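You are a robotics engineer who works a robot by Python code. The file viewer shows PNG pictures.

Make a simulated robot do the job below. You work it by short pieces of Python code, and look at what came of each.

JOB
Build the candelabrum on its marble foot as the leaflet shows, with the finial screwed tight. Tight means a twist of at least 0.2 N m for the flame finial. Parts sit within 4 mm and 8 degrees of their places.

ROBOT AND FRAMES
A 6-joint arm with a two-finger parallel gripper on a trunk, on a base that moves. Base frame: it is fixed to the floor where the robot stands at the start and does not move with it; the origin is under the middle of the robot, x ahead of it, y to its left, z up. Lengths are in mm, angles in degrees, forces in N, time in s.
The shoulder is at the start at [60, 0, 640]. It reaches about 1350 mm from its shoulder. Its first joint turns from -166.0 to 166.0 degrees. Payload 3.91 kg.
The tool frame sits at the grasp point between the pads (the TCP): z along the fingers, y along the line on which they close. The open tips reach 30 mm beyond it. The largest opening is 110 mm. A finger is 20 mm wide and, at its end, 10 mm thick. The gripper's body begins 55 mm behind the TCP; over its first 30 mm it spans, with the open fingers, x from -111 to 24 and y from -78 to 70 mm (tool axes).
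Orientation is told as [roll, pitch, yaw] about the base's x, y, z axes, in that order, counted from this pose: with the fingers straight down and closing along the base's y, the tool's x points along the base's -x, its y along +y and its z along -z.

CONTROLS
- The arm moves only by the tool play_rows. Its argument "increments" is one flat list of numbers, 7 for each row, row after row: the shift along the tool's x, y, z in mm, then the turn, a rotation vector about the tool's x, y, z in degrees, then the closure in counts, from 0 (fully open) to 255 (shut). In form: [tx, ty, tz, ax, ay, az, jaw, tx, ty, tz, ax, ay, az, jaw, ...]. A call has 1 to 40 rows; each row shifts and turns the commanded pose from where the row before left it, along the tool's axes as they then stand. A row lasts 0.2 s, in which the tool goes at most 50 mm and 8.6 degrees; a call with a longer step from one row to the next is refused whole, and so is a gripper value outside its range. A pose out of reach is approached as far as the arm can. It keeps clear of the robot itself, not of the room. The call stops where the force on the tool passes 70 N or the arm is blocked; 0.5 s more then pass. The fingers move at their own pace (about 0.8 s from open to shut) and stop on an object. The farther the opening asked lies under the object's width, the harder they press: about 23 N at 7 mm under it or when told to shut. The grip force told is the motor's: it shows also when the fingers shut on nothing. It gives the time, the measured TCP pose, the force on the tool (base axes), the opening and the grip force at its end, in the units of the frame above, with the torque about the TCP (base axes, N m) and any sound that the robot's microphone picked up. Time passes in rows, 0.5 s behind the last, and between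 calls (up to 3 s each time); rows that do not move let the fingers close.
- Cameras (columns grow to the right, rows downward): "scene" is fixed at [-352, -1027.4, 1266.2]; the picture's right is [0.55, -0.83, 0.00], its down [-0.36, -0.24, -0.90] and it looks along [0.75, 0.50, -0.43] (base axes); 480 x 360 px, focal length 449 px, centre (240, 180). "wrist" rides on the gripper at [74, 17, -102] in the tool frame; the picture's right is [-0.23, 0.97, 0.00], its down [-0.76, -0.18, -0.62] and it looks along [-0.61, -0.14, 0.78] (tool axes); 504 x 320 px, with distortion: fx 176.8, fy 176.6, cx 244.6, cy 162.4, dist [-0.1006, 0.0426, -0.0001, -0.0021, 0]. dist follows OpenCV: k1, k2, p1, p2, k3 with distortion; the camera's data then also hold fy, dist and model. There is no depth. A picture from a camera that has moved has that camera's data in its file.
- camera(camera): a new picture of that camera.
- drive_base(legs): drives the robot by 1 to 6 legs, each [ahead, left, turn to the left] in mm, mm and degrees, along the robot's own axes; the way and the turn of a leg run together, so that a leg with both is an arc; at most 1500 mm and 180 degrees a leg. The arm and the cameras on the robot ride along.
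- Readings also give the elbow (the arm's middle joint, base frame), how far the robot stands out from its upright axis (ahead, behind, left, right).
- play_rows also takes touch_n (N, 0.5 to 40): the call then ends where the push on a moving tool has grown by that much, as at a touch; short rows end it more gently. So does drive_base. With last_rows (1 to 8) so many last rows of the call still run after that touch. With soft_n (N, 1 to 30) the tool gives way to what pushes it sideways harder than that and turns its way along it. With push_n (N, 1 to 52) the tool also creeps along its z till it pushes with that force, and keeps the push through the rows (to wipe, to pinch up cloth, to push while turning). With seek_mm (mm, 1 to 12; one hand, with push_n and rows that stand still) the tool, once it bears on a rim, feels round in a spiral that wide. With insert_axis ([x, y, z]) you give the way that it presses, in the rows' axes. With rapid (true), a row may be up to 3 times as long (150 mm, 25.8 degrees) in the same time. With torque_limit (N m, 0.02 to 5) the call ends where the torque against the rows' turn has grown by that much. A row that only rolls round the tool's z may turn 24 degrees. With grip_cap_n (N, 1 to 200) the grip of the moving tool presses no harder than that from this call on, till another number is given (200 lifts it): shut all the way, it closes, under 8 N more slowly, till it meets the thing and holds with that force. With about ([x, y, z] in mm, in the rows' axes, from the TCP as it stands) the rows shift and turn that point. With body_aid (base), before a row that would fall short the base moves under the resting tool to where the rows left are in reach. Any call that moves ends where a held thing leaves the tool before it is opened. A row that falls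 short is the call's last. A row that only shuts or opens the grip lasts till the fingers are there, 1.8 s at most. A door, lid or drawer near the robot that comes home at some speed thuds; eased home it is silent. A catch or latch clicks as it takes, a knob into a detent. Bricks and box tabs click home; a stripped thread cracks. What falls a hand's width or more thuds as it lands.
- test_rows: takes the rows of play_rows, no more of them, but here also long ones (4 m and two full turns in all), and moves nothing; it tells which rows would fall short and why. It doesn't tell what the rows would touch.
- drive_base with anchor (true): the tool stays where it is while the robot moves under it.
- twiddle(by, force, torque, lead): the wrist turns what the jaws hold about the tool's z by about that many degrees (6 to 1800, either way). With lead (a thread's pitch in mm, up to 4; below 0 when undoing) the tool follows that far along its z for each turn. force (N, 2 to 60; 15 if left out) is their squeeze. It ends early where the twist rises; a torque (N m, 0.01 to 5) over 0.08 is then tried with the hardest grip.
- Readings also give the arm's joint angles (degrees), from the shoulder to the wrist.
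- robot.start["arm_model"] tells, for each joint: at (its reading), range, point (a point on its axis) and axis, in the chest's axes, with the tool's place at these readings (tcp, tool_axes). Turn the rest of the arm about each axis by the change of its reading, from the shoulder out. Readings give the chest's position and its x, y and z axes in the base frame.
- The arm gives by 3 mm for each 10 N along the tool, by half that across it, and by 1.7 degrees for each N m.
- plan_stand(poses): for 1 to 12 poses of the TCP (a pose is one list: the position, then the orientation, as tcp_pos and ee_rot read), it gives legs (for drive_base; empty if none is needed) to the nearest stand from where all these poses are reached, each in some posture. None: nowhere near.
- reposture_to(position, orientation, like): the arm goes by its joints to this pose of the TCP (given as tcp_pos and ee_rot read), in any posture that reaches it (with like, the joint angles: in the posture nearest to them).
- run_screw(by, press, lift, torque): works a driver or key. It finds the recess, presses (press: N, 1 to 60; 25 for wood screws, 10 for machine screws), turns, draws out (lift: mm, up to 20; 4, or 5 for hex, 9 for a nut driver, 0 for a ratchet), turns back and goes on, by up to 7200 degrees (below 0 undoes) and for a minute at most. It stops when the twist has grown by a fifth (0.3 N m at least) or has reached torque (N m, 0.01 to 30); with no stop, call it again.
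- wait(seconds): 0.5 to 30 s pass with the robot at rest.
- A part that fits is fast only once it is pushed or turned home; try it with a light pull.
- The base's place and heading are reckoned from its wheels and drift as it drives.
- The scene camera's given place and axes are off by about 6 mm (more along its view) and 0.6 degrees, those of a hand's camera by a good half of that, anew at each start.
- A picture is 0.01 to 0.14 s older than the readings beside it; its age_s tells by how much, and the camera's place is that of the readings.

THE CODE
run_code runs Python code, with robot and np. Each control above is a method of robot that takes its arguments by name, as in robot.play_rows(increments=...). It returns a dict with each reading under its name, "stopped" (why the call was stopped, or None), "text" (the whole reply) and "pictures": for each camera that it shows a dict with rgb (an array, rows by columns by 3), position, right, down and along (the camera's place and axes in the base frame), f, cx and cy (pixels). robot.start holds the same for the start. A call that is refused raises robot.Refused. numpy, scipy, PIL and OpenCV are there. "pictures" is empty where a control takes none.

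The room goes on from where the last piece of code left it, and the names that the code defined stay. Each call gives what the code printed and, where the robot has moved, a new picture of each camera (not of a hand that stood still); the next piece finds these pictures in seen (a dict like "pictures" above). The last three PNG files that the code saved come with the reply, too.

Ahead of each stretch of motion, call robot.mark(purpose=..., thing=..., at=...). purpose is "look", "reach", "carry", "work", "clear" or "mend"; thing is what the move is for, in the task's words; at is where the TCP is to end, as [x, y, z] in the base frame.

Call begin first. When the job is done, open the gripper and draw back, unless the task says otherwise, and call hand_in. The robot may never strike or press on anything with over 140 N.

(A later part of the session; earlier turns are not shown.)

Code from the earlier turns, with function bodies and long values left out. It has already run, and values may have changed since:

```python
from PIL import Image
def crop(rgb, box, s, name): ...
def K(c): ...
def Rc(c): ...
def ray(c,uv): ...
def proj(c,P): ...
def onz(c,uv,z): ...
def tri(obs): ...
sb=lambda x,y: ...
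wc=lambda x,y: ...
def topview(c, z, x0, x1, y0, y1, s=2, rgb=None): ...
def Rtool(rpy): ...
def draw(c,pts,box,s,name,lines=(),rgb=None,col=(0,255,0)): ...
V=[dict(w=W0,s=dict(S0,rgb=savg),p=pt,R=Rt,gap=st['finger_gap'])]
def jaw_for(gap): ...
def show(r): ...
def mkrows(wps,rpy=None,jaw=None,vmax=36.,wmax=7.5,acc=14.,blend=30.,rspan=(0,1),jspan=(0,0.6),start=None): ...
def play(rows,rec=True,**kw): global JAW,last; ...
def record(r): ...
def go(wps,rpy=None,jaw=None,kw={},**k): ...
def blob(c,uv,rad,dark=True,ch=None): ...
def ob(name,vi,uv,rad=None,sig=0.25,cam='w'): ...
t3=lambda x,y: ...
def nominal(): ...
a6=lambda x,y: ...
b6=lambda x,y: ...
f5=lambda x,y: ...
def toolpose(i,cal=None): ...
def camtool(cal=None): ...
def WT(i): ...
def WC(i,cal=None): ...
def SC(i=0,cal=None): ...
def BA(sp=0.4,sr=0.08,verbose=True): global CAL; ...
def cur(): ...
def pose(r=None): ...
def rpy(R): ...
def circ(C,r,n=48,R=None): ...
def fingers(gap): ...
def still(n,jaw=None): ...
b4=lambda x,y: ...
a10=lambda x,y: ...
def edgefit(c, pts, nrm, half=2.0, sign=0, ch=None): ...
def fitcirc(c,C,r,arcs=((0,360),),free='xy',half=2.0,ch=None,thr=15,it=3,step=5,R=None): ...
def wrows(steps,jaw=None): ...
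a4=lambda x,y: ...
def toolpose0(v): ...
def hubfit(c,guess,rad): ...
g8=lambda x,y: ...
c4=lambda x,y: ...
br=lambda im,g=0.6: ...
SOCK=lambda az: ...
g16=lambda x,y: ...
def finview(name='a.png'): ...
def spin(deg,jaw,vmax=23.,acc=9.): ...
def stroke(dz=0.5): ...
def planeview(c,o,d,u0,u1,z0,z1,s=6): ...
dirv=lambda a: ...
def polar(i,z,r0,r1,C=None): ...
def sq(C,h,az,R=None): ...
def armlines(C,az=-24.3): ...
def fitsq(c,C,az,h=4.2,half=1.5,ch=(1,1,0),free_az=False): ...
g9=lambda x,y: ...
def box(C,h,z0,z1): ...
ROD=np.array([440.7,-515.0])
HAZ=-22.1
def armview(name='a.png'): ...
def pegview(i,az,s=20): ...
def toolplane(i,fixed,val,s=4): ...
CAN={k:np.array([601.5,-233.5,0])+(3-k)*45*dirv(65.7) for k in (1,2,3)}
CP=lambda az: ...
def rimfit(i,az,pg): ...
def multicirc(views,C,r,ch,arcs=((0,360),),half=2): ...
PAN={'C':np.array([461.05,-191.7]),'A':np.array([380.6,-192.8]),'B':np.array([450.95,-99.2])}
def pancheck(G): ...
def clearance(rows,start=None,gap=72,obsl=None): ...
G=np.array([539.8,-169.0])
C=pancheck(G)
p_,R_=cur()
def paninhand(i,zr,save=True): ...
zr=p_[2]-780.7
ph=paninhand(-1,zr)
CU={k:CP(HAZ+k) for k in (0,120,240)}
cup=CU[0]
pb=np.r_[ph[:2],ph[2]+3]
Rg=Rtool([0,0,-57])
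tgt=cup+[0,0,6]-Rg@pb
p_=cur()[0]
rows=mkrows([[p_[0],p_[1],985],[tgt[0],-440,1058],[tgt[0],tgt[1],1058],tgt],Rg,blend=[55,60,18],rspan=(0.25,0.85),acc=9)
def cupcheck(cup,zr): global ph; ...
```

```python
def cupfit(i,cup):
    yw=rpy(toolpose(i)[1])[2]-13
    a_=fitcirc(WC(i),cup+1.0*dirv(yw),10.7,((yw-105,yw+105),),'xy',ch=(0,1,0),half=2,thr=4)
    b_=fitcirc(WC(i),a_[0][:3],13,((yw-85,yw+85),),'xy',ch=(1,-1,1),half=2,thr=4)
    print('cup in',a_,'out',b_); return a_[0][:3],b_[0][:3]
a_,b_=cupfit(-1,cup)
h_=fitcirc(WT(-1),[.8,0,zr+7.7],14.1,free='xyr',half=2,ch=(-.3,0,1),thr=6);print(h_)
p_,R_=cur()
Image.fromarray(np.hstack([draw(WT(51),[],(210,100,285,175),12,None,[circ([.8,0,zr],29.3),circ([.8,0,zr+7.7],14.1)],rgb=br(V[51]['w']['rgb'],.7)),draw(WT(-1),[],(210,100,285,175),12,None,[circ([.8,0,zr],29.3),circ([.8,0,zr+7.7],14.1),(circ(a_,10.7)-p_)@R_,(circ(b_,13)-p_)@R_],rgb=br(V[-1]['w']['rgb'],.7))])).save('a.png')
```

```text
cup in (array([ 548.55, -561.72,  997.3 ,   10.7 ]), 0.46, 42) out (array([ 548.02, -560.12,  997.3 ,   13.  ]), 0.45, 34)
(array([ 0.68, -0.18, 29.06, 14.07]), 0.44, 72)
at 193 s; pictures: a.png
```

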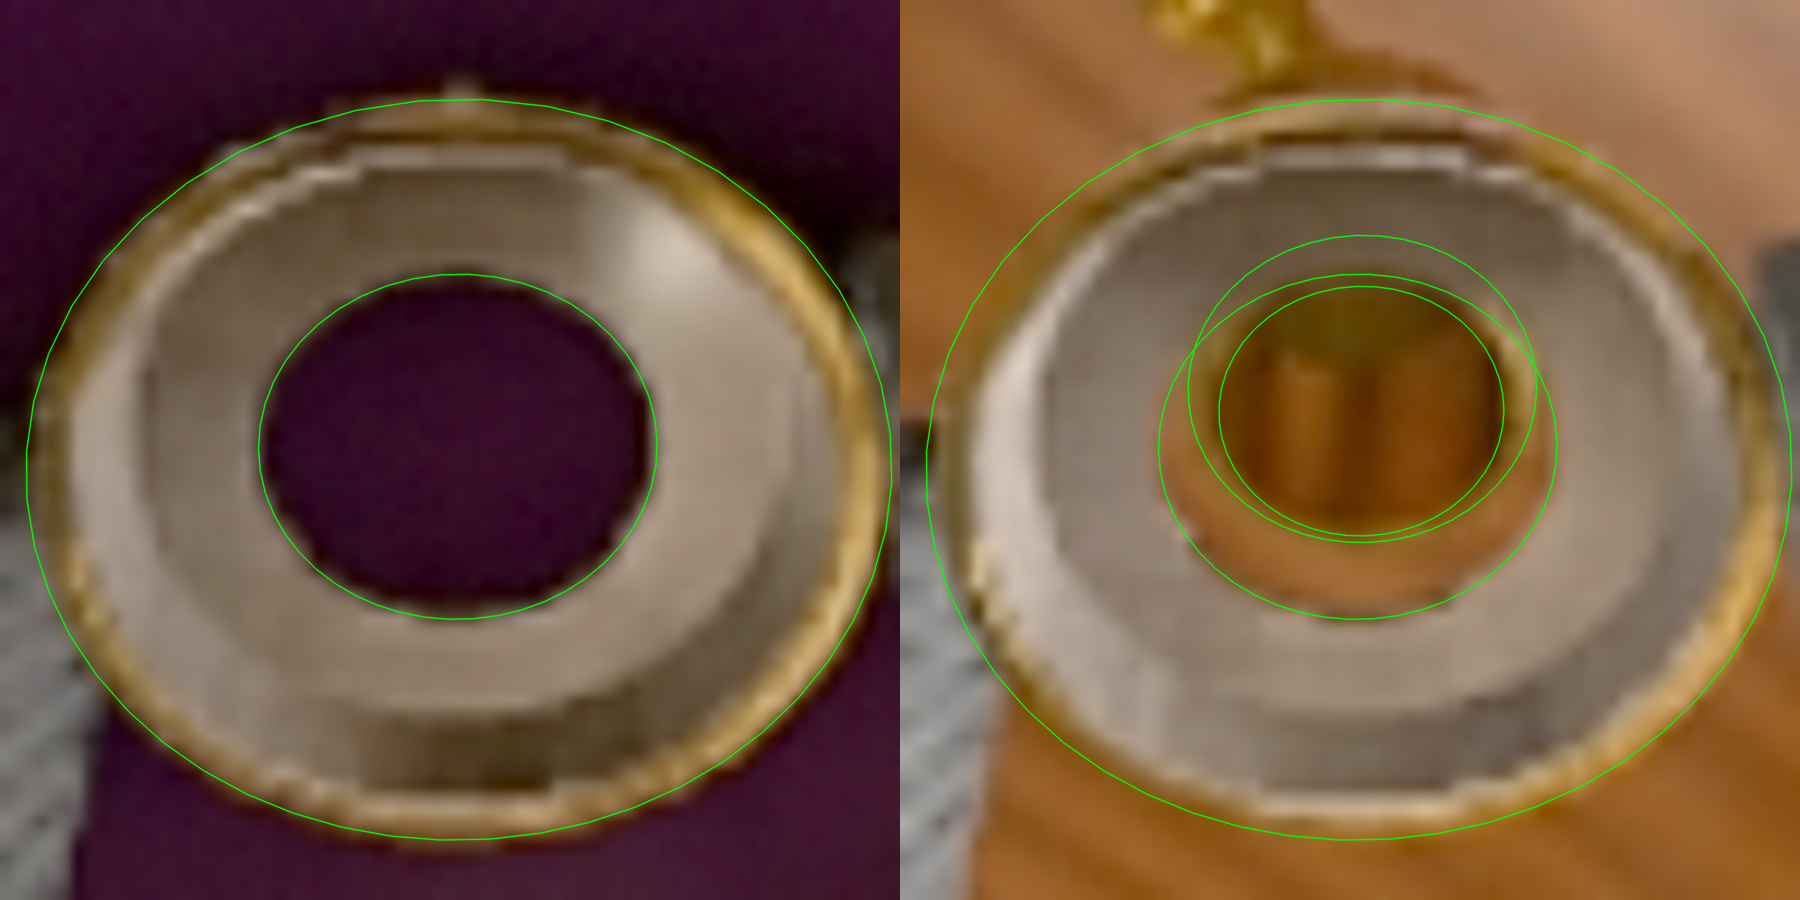

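```python
ph=np.array([.8,0,zr+7.7])
def lowerpan(c_,az,h0):
    o=dirv(az)
    r=play(wrows([[c_[0],c_[1],-(h0-3)]]+[[0,0,-1.5]]*5+[-.07*o+[0,0,-2.6]]*7+[[0,0,-1]]*9),touch_n=3.5)
    p_,R_=cur();print(p_,rpy(R_),'pan bottom',p_+R_@(ph+[0,0,3]))
    u,v=proj(SC(),p_-[0,0,25]).round().astype(int)
    a=draw(WC(-1),[],(195,80,300,185),8.6,None,[circ(cup,13),circ(cup,10.7),circ([ph[0],ph[1],zr],29.3)@R_.T+p_]); b=draw(SC(-1),[],(u-22,v-22,u+23,v+23),20,None)
    Image.fromarray(np.hstack([a[:900],b[:900]])).save('a.png')
lowerpan([.3,.2],HAZ,6.8)
```

```text
t 196.4 p [548.7, -559.0, 1006.6] rot [0.2, 0.0, -57.2] F [0.7, -0.6, 0.6] M [-0.03, 0.05, -0.01] gap 56.8 13.5 stop stopped in row 16: the force on the tool changed by as much as was asked; the commanded pose now lies on the row's line, as far along as the tool got J [48.9, 14.0, 0.0, 79.7, 0.1, 86.1, 8.3]
   > joints allow a turn about the tool's z of: [160.0, -180.0]
   > stopped in row 16: the force on the tool changed by as much as was asked; the commanded pose now lies on the row's line, as far along as the tool got
view 53
[ 548.32 -559.01 1006.77] [  0.1   -0.   -57.25] pan bottom [ 547.94 -558.3   974.71]
at 196 s; pictures: scene, wrist, a.png
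```

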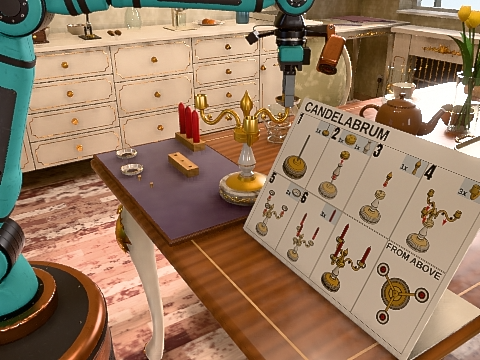

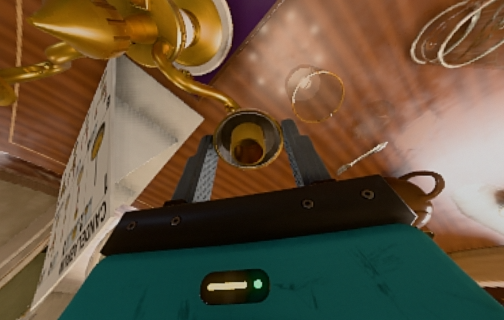

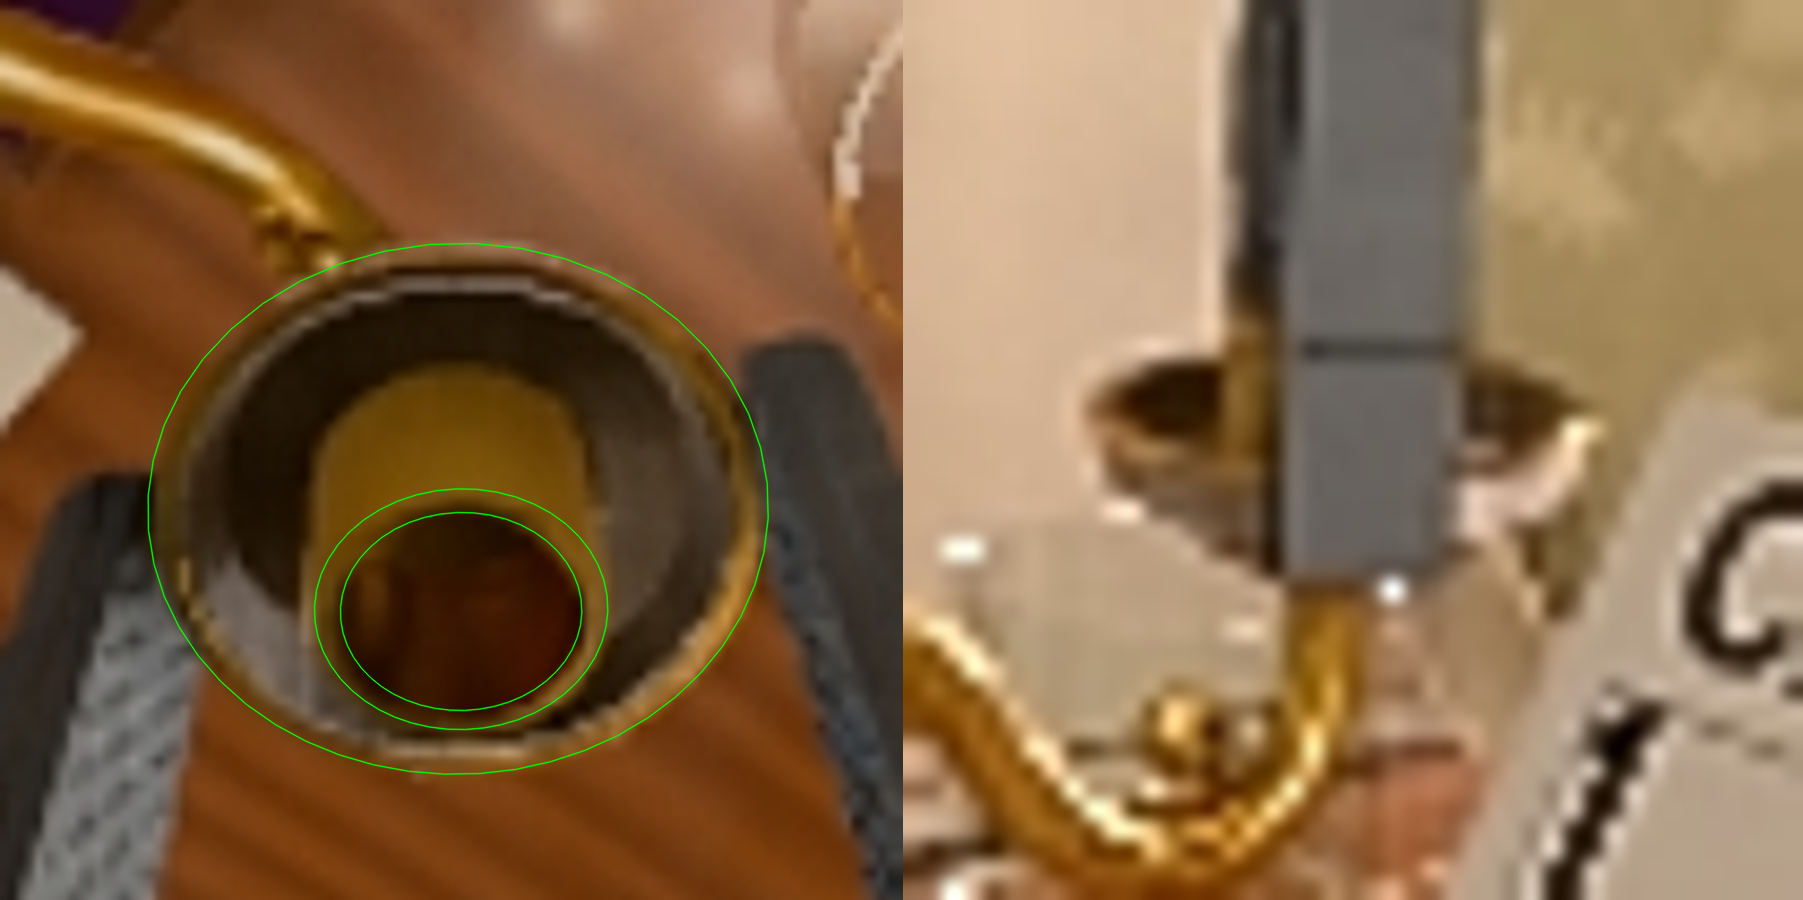

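```python
robot.mark(purpose='clear',thing='first drip pan',at=[548,-559,1050])
st_=cur()
play(still(1,jaw_for(72)),rec=False)
G=PAN['A']
robot.mark(purpose='reach',thing='second drip pan',at=[G[0],G[1],802.5])
OBS=[(CAN[k][:2],10,900) for k in CAN]+[(ROD,14,1023),(np.array([452,-647]),6,1025),(np.array([440,-675]),6,1025),(np.array([425,-710]),6,1025)]+[(CU[k][:2],16,1002) for k in CU]
rows=mkrows([[st_[0][0],st_[0][1],1075],[450,-340,1060],[G[0],G[1],985],[G[0],G[1],832]],[0,0,-57],blend=[30,60,70],start=st_,acc=9)
print(clearance(rows,st_))
r=play(rows)
p_,R_=cur();print(p_,rpy(R_))
C=pancheck(G)
def panlines(k,z): 
    c=CU[k]-0.5*dirv(HAZ+k); return [circ(np.r_[c[:2],z+11],29.3),circ(np.r_[c[:2],z],17)]
Image.fromarray(np.hstack([draw(SC(i),[],(265,80,310,125),20,None,panlines(0,973)) for i in (50,-1)])).save('b.png')
```

```text
t 197.0 p [547.2, -557.8, 1007.6] rot [0.1, 0.0, -57.2] F [0.3, -0.7, 0.0] M [0.0, -0.02, 0.03] gap 71.4 0.2 stop None J [49.0, 14.0, 0.0, 79.7, 0.1, 86.2, 8.2]
   > mean force: [0.01, -0.03, -0.04]
   > joints allow a turn about the tool's z of: [160.0, -180.0]
[20, 21, 33, 50, 37, 28, 34, 42, 30, 28, 45, 71, 59, 51, 50, 55, 58, 58, 58, 58, 58]
t 202.6 p [378.9, -193.0, 830.6] rot [0.1, 0.0, -57.2] F [-0.4, -0.1, -0.3] M [0.02, -0.01, 0.02] gap 71.4 0.1 stop None J [31.3, -18.8, 0.0, 132.7, 0.1, 66.1, 25.9]
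   > joints allow a turn about the tool's z of: [140.0, -190.0]
view 54
[ 378.75 -192.96  830.67] [  0.05   0.01 -57.21]
(array([ 380.82, -192.2 ,  780.7 ,   29.09]), 0.55, 72) (array([ 380.63, -192.11,  773.  ,   14.13]), 0.17, 72)
at 203 s; pictures: scene, wrist, a.png, b.png
```

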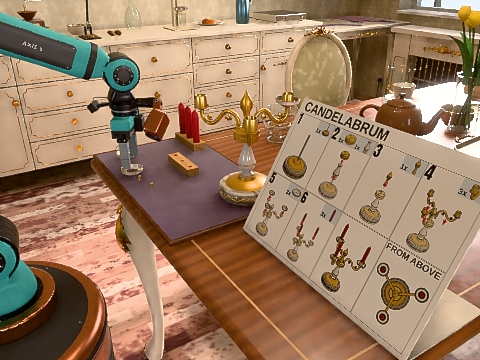

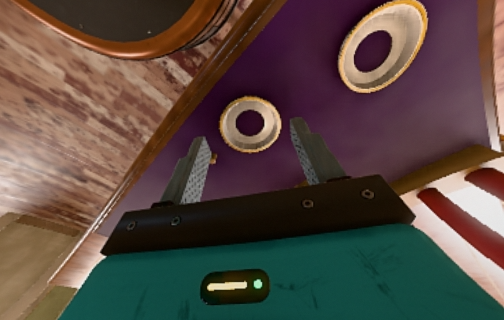

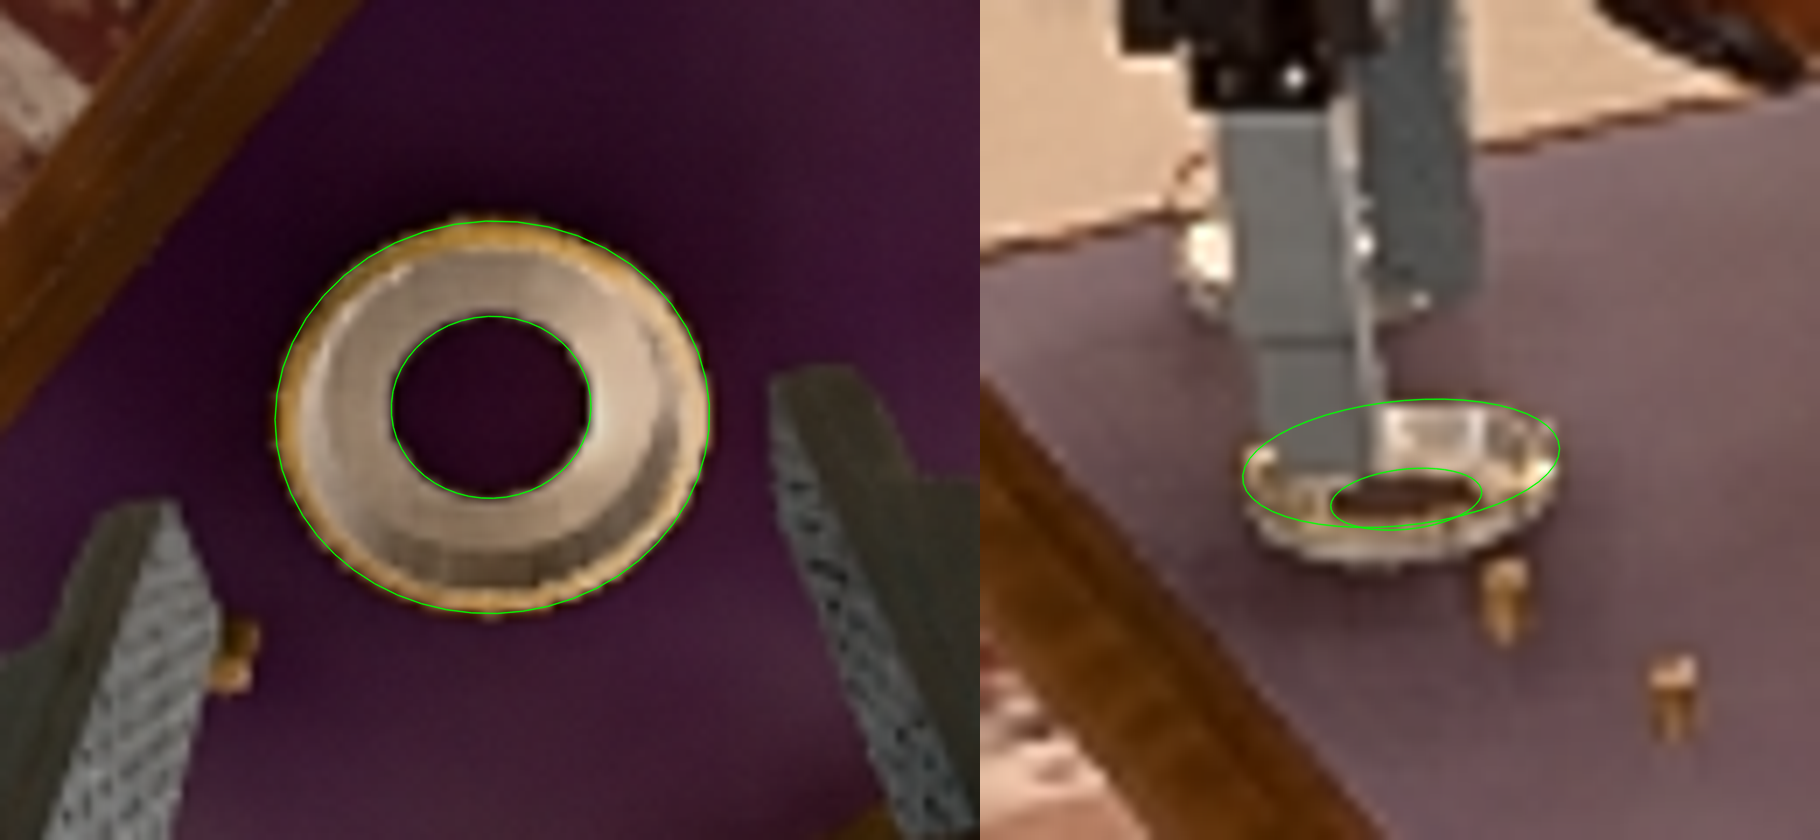

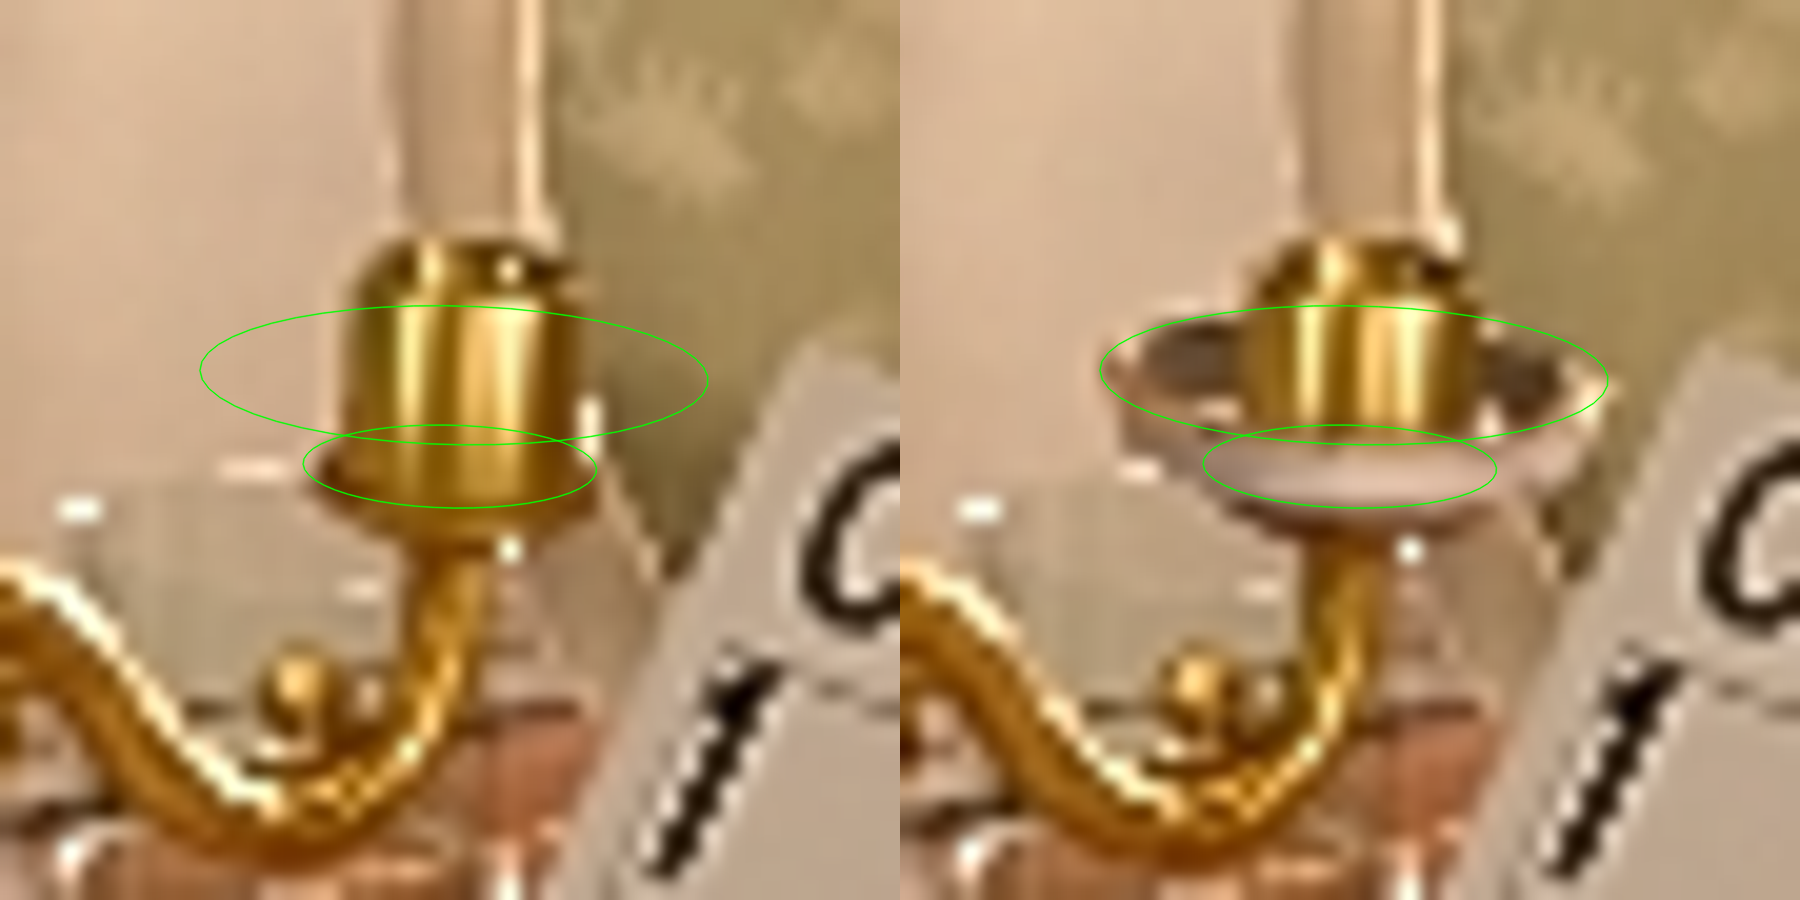

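```python
rows=mkrows([[C[0]-.3,C[1]-.1,802.6]],[0,0,-57.1],vmax=10,acc=4)+still(1)+still(1,255)
r=play(rows,grip_cap_n=14)
p_,R_=cur();print(p_,rpy(R_))
zr=p_[2]-780.7; ph=paninhand(-1,zr); ph0=ph.copy()
assert 55<r['finger_gap']<59
cup=CU[240]; pb=ph+[0,0,3]
Rg=Rtool([0,0,-57]); tgt=cup+[0,0,6]-Rg@pb
robot.mark(purpose='carry',thing='second drip pan onto its cup',at=list(tgt-[0,0,29]))
rows=mkrows([[p_[0],p_[1],985],[352,-400,1060],[tgt[0],tgt[1],1060],tgt],Rg,blend=[70,60,18],acc=9)
print(clearance(rows,gap=58), clearance([[0,0,30,0,0,0,0]],(tgt,Rg),obsl=OBS[3:7]))
r=play(rows)
def cupcheck(cup):
    p_,R_=cur(); h_=fitcirc(WT(-1),ph,14.1,free='xyr',half=2,ch=(-.3,0,1),thr=6);print('hole',h_,ph)
    q=p_+R_@(ph+[0,0,3]); print(p_,rpy(R_),'pan',q,'cup',cup)
    a_,b_=cupfit(-1,cup)
    L=[circ(b_,13),circ(ph,14.1)@R_.T+p_]
    u,v=proj(SC(),cup).round().astype(int)
    a=draw(WC(-1),[],(215,100,280,165),14,None,L,rgb=br(V[-1]['w']['rgb'],.7)); b=draw(SC(-1),[],(u-22,v-22,u+23,v+23),20.23,None,[circ(cup,13),circ([ph[0],ph[1],zr],29.3)@R_.T+p_])
    Image.fromarray(np.hstack([a[:910],b[:910]])).save('a.png')
    draw(WC(-1),[],(195,70,300,175),8,'b.png')
    return q
q=cupcheck(cup)
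```

```text
t 205.1 p [381.3, -192.4, 802.6] rot [-0.1, 0.3, -56.7] F [0.2, 0.6, 0.0] M [-0.05, -0.02, -0.01] gap 56.8 13.2 stop None J [31.1, -17.4, 0.0, 134.8, 0.0, 62.7, 25.6]
   > mean force: [0.04, -0.14, -0.07]
   > joints allow a turn about the tool's z of: [140.0, -190.0]
view 55
[ 380.87 -192.7   802.56] [ -0.04   0.21 -56.75]
in hand (array([-0.1 , -0.11, 21.86, 29.51]), 0.48, 43) (array([ 0.  , -0.24, 29.56, 14.23]), 0.17, 72)
[57, 57, 57, 57, 57, 55, 52, 52, 55, 64, 71, 50, 35, 38, 53, 47, 39, 32, 31, 22, 19] [28]
t 210.2 p [348.5, -585.3, 1037.4] rot [0.1, -0.1, -57.1] F [1.0, 0.3, 0.0] M [0.01, 0.0, -0.01] gap 56.8 12.2 stop None J [63.9, 5.2, 0.0, 87.6, 0.2, 87.0, -6.7]
   > joints allow a turn about the tool's z of: [180.0, -160.0]
view 56
hole (array([-0.13, -0.01, 29.56, 14.29]), 0.31, 45) [ 0.   -0.24 29.56]
[ 348.58 -585.28 1037.9 ] [  0.09  -0.12 -57.16] pan [ 348.46 -585.44 1005.34] cup [ 349.17 -586.26  997.3 ]
cup in (array([ 348.89, -585.11,  997.3 ,   10.7 ]), 0.68, 39) out (array([ 347.44, -583.25,  997.3 ,   13.  ]), 0.35, 32)
at 210 s; pictures: scene, wrist, a.png, b.png
```

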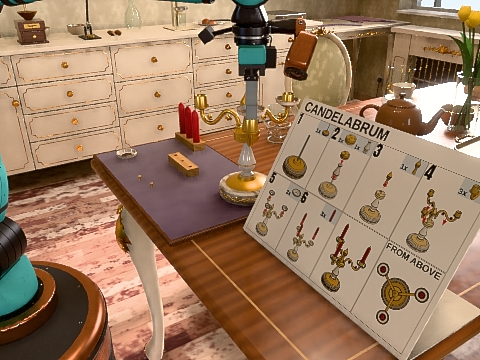

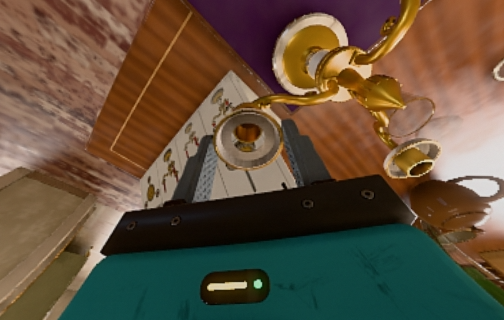

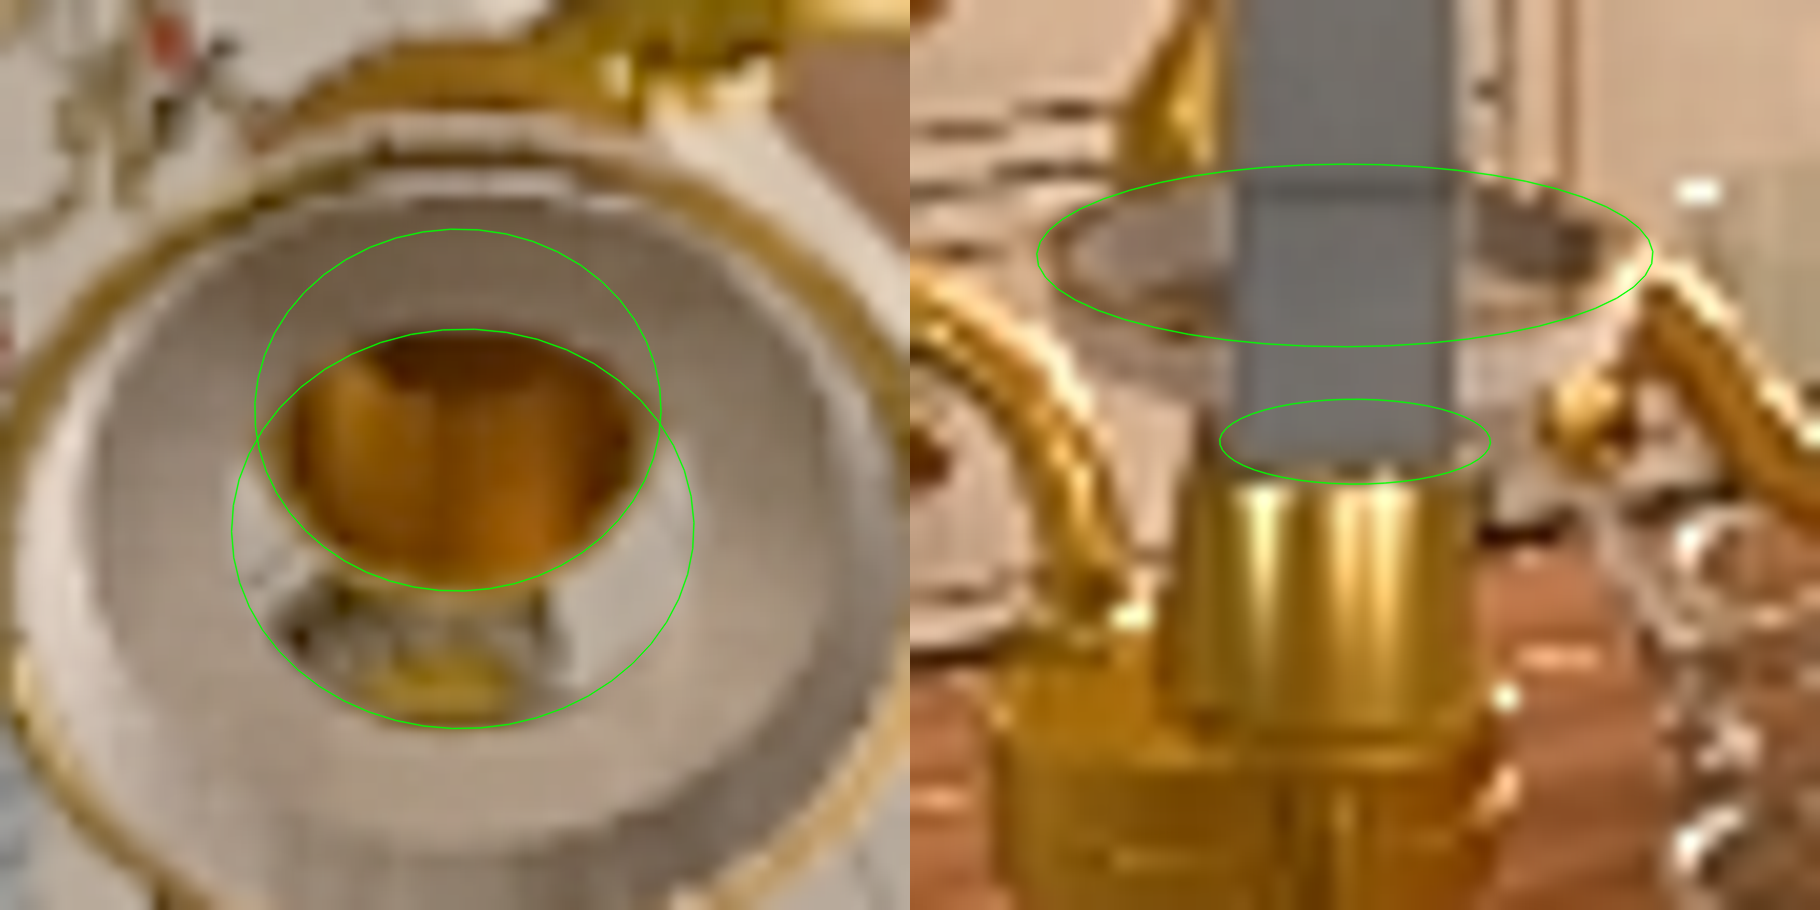

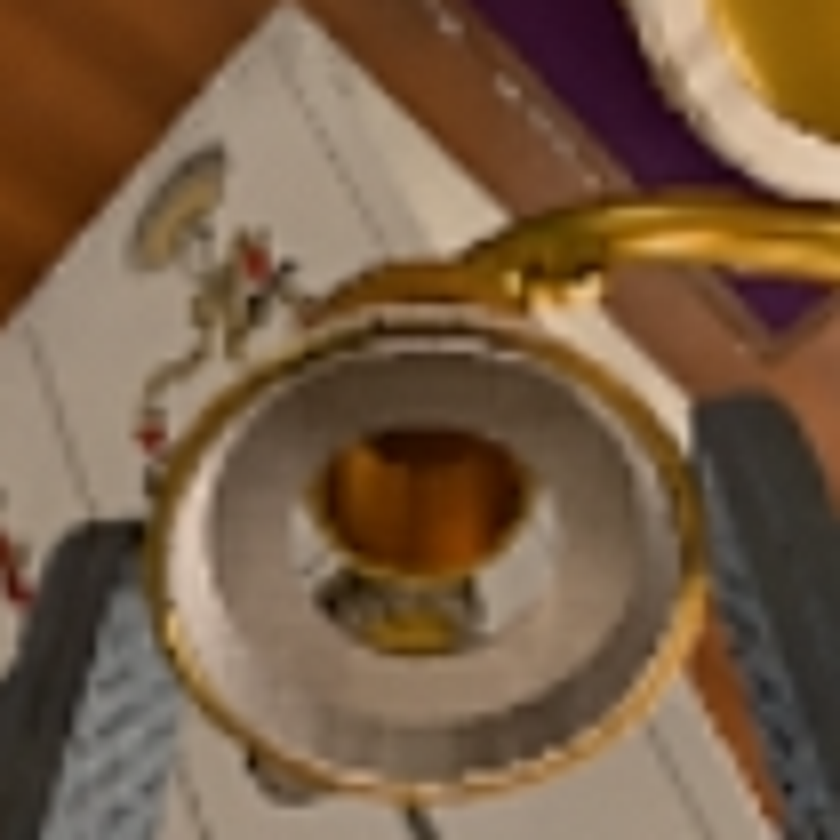

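```python
CU[240]=cup=np.array([347.9,-584.3,997.3]); CU[0]=np.array([548.0,-559.2,997.3])
lowerpan([-.55,1.05],HAZ+240,8)
```

```text
t 214.5 p [348.6, -583.6, 1005.4] rot [0.2, -0.1, -57.1] F [-0.1, 0.1, 0.5] M [0.02, -0.02, 0.04] gap 56.8 12.7 stop stopped in row 19: the force on the tool changed by as much as was asked; the commanded pose now lies on the row's line, as far along as the tool got J [63.8, 5.1, 0.0, 91.1, 0.2, 83.6, -6.7]
   > joints allow a turn about the tool's z of: [180.0, -160.0]
   > stopped in row 19: the force on the tool changed by as much as was asked; the commanded pose now lies on the row's line, as far along as the tool got
view 57
[ 347.79 -583.75 1005.45] [  0.17  -0.06 -57.19] pan bottom [ 347.69 -583.85  972.89]
at 214 s; pictures: scene, wrist, a.png
```

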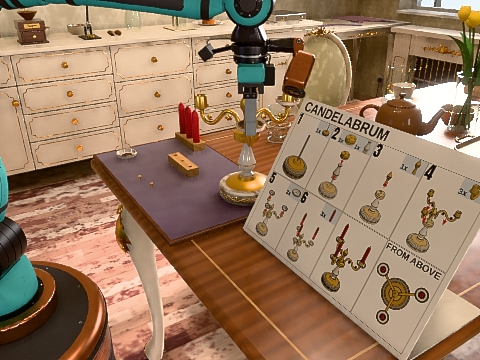

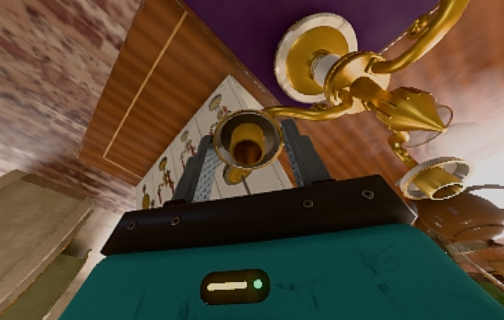

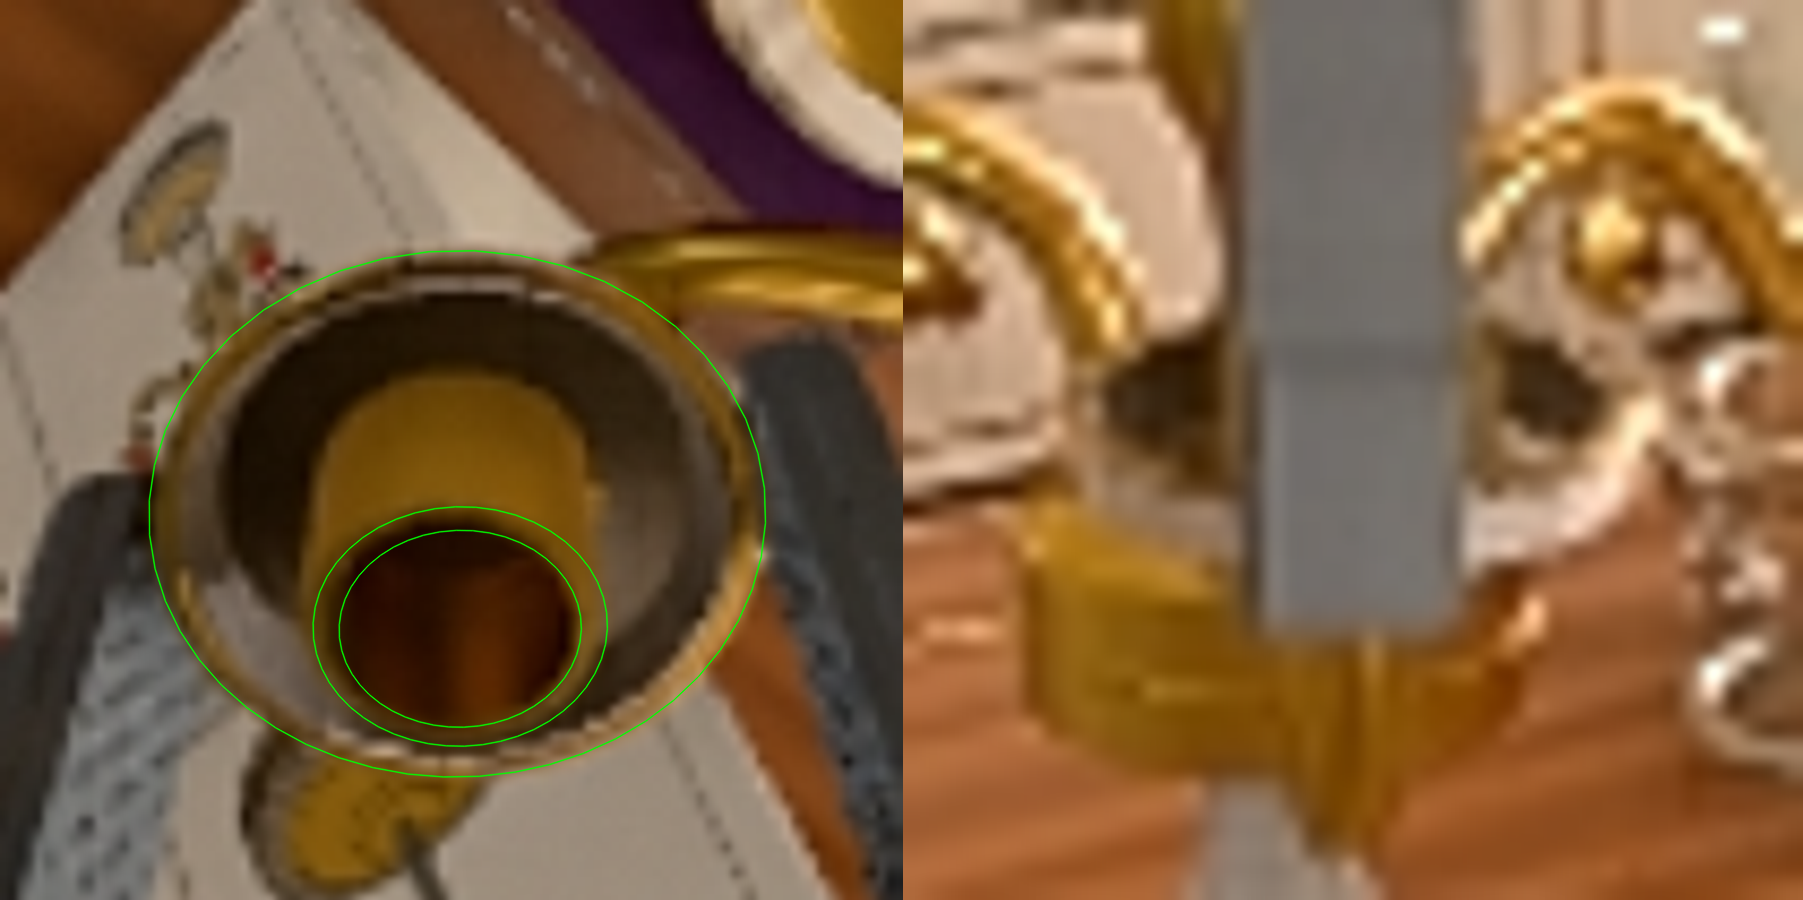

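```python
robot.mark(purpose='clear',thing='second drip pan',at=[348,-584,1050])
st_=cur()
play(still(1,jaw_for(72)),rec=False)
G=PAN['B']
robot.mark(purpose='reach',thing='third drip pan',at=[G[0],G[1],802.5])
rows=mkrows([[st_[0][0],st_[0][1],1082],[385,-360,1062],[G[0],G[1],960],[G[0],G[1],832]],[0,0,-57],blend=[30,60,70],start=st_,acc=9,vmax=40)
print(clearance(rows,st_))
r=play(rows)
p_,R_=cur();print(p_,rpy(R_))
C=pancheck(G)
draw(SC(-1),[],(185,75,305,155),12,'b.png',panlines(0,973)[:1]+panlines(240,973)[:1]);
```

```text
t 215.0 p [348.0, -583.4, 1006.6] rot [0.1, 0.0, -57.1] F [-0.1, 1.2, 0.5] M [-0.02, 0.01, -0.03] gap 72.1 0.1 stop None J [63.8, 5.1, 0.0, 91.1, 0.2, 83.6, -6.7]
   > mean force: [0.28, -0.34, 0.61]
   > joints allow a turn about the tool's z of: [180.0, -160.0]
[20, 21, 32, 50, 39, 45, 47, 36, 39, 59, 69, 70, 58, 59, 77, 104, 115, 90, 76, 72, 72, 72]
t 220.2 p [449.5, -97.5, 829.7] rot [-0.4, -0.1, -56.7] F [0.8, -0.7, 0.1] M [0.0, -0.01, -0.03] gap 72.1 0.1 stop None J [14.0, -15.6, 0.0, 130.4, -0.4, 65.3, 42.8]
   > joints allow a turn about the tool's z of: [130.0, -210.0]
view 58
[449.46 -97.58 829.59] [ -0.43  -0.07 -56.67]
(array([449.8 , -98.71, 780.7 ,  29.27]), 0.58, 71) (array([449.61, -98.49, 773.  ,  14.14]), 0.18, 72)
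at 220 s; pictures: scene, wrist, a.png, b.png
```

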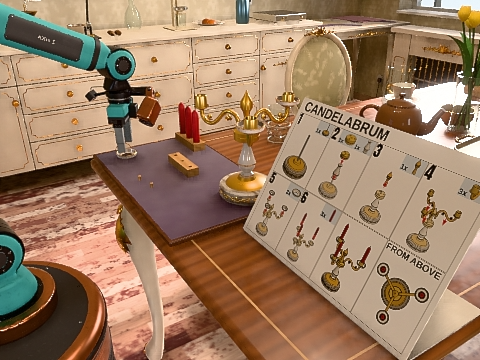

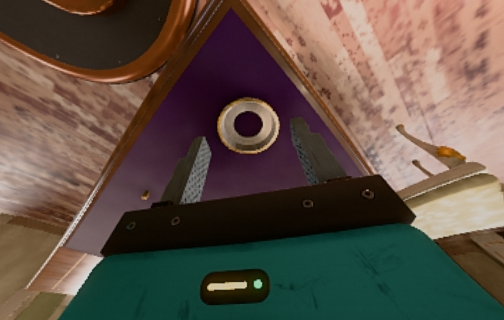

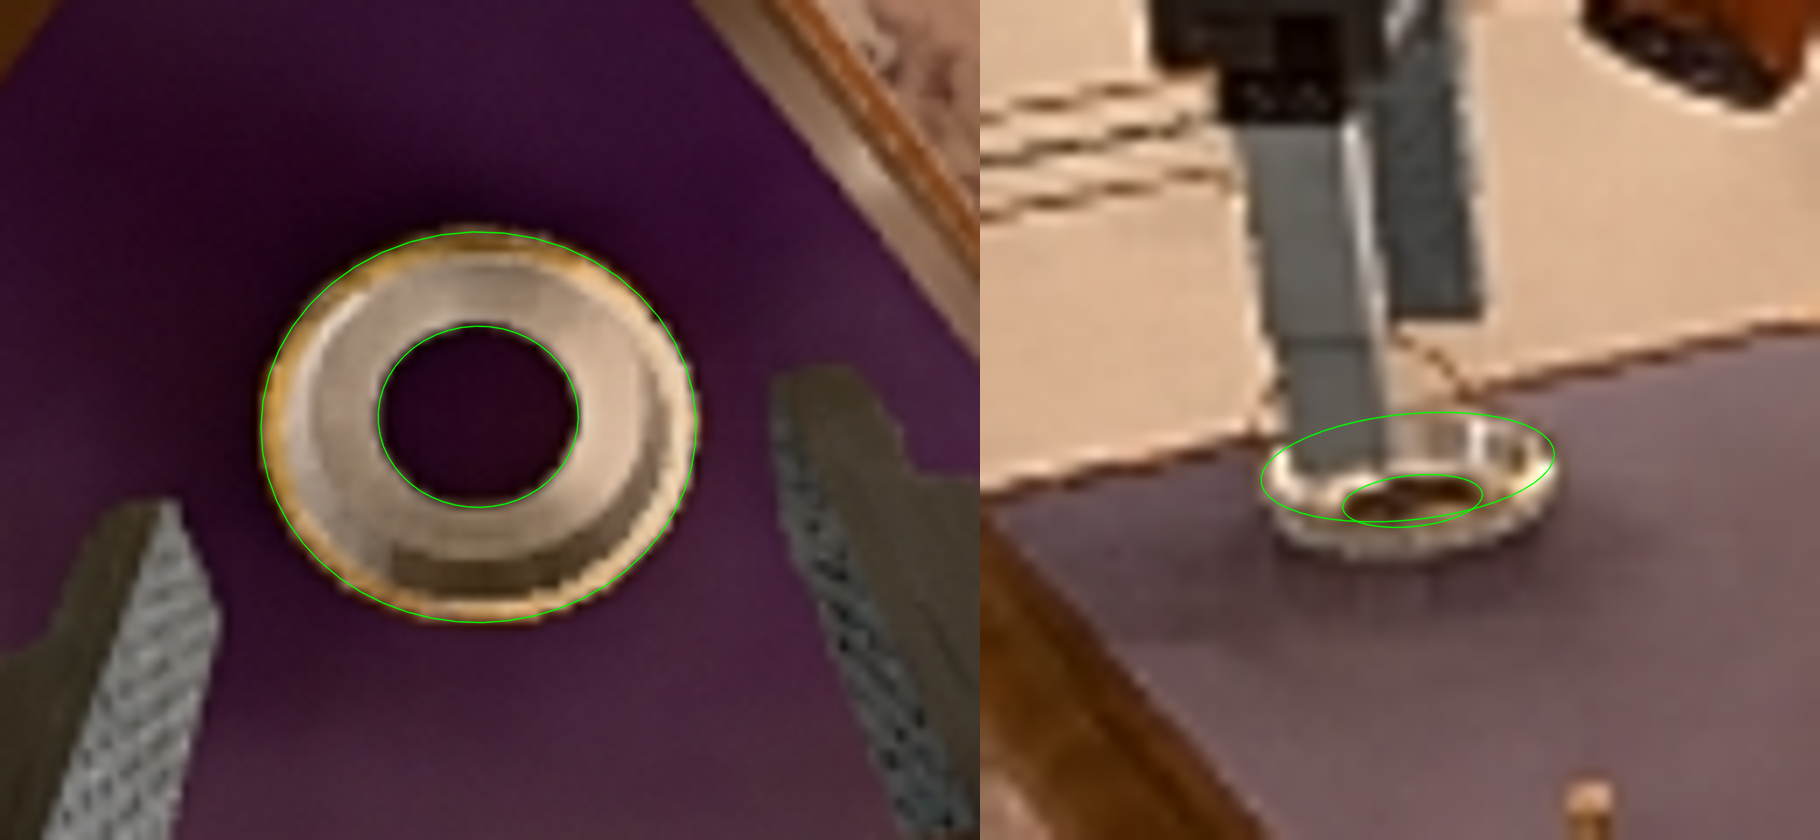

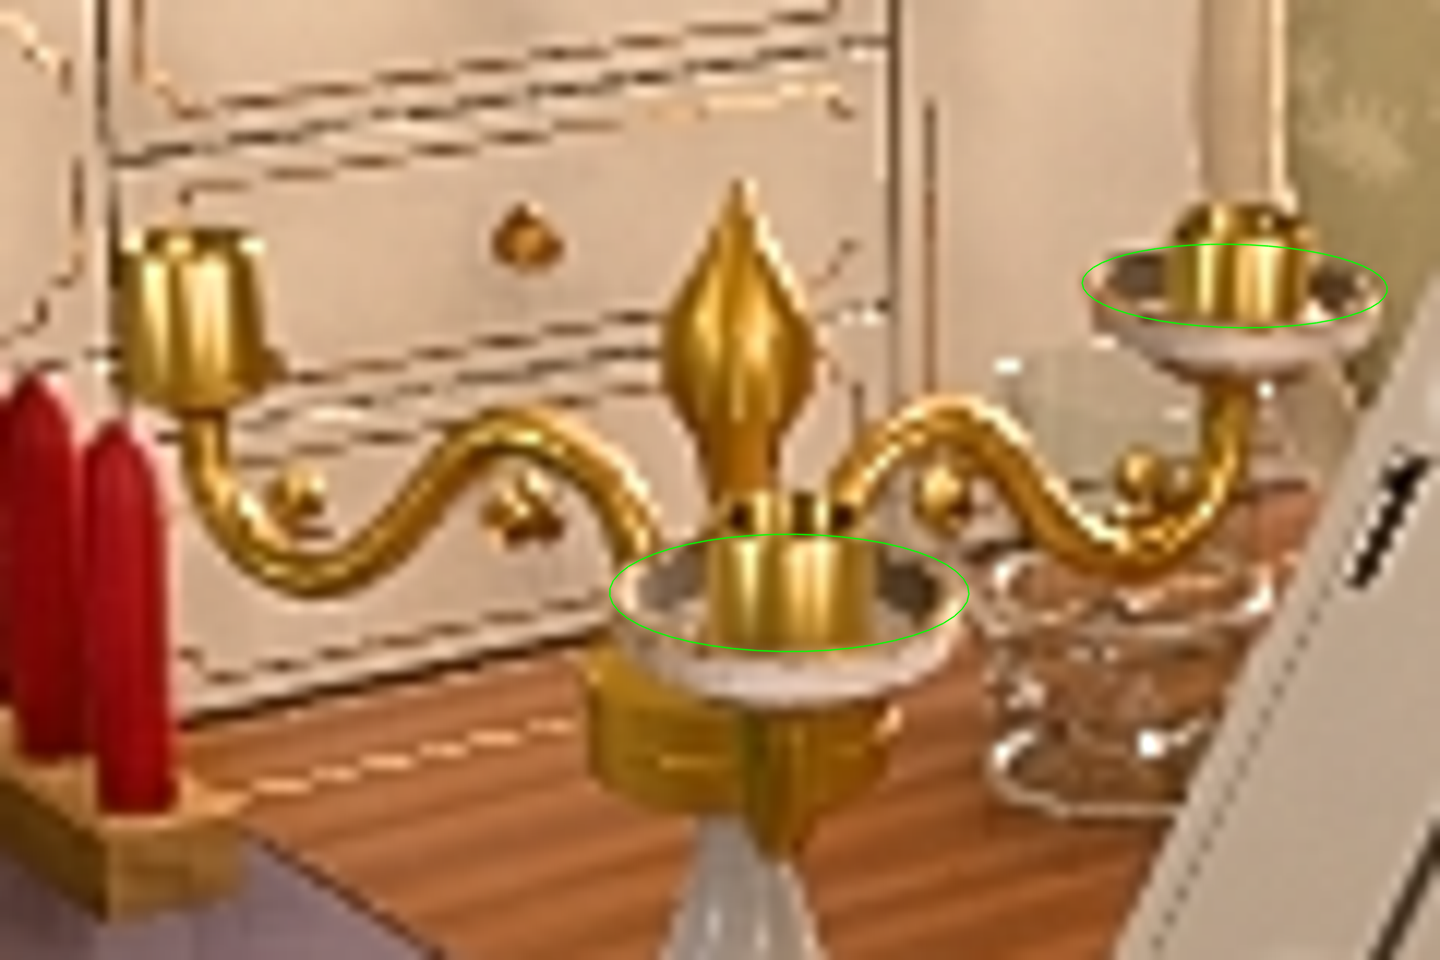

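```python
rows=mkrows([[C[0],C[1]+.2,802.6]],[-.15,0,-56.8],vmax=10,acc=4)+still(1)+still(1,255)
r=play(rows,grip_cap_n=14)
p_,R_=cur();print(p_,rpy(R_))
zr=p_[2]-780.7; ph=paninhand(-1,zr)
assert 55<r['finger_gap']<59
cup=CU[120]; pb=ph+[0,0,3]
Rg=Rtool([0,0,-57]); tgt=cup+[0,0,6]-Rg@pb
robot.mark(purpose='carry',thing='third drip pan onto its cup',at=list(tgt-[0,0,29]))
rows=mkrows([[p_[0],p_[1],900],[432,-320,1060],[tgt[0],tgt[1],1060],tgt],Rg,blend=[60,45,18],acc=9)
print(clearance(rows,gap=58), clearance([[0,0,30,0,0,0,0]],(tgt,Rg),obsl=OBS[3:7]))
r=play(rows)
q=cupcheck(cup)
```

```text
t 222.4 p [451.6, -101.6, 802.5] rot [0.0, 0.0, -57.2] F [0.7, 0.7, -0.2] M [-0.02, -0.03, 0.01] gap 56.2 12.5 stop None J [14.5, -14.3, 0.0, 132.5, 0.0, 61.9, 42.6]
   > mean force: [0.13, 0.09, 0.4]
   > joints allow a turn about the tool's z of: [130.0, -210.0]
view 59
[ 451.24 -101.21  801.59] [ -0.04   0.   -57.21]
in hand (array([ 0.77,  1.44, 20.89, 28.25]), 0.97, 41) (array([ 1.79, -0.19, 28.59, 14.15]), 0.18, 72)
[71, 71, 71, 74, 86, 94, 66, 46, 41, 55, 72, 52, 37, 31, 31, 22, 18] [25]
t 226.8 p [426.0, -403.1, 1036.0] rot [0.2, -0.1, -56.7] F [-0.1, 0.2, -0.1] M [-0.01, 0.01, 0.02] gap 56.2 12.7 stop None J [47.8, -5.3, 0.0, 99.2, 0.2, 85.7, 8.9]
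   > joints allow a turn about the tool's z of: [160.0, -180.0]
view 60
hole (array([ 1.57, -0.18, 28.59, 14.33]), 0.45, 64) [ 1.79 -0.19 28.59]
[ 425.9  -402.35 1036.11] [  0.2   -0.09 -56.75] pan [ 424.88 -400.94 1004.52] cup [ 424.76 -400.1   997.3 ]
cup in (array([ 427.54, -400.6 ,  997.3 ,   10.7 ]), 0.49, 40) out (array([ 426.98, -397.99,  997.3 ,   13.  ]), 0.45, 31)
at 227 s; pictures: scene, wrist, a.png, b.png
```

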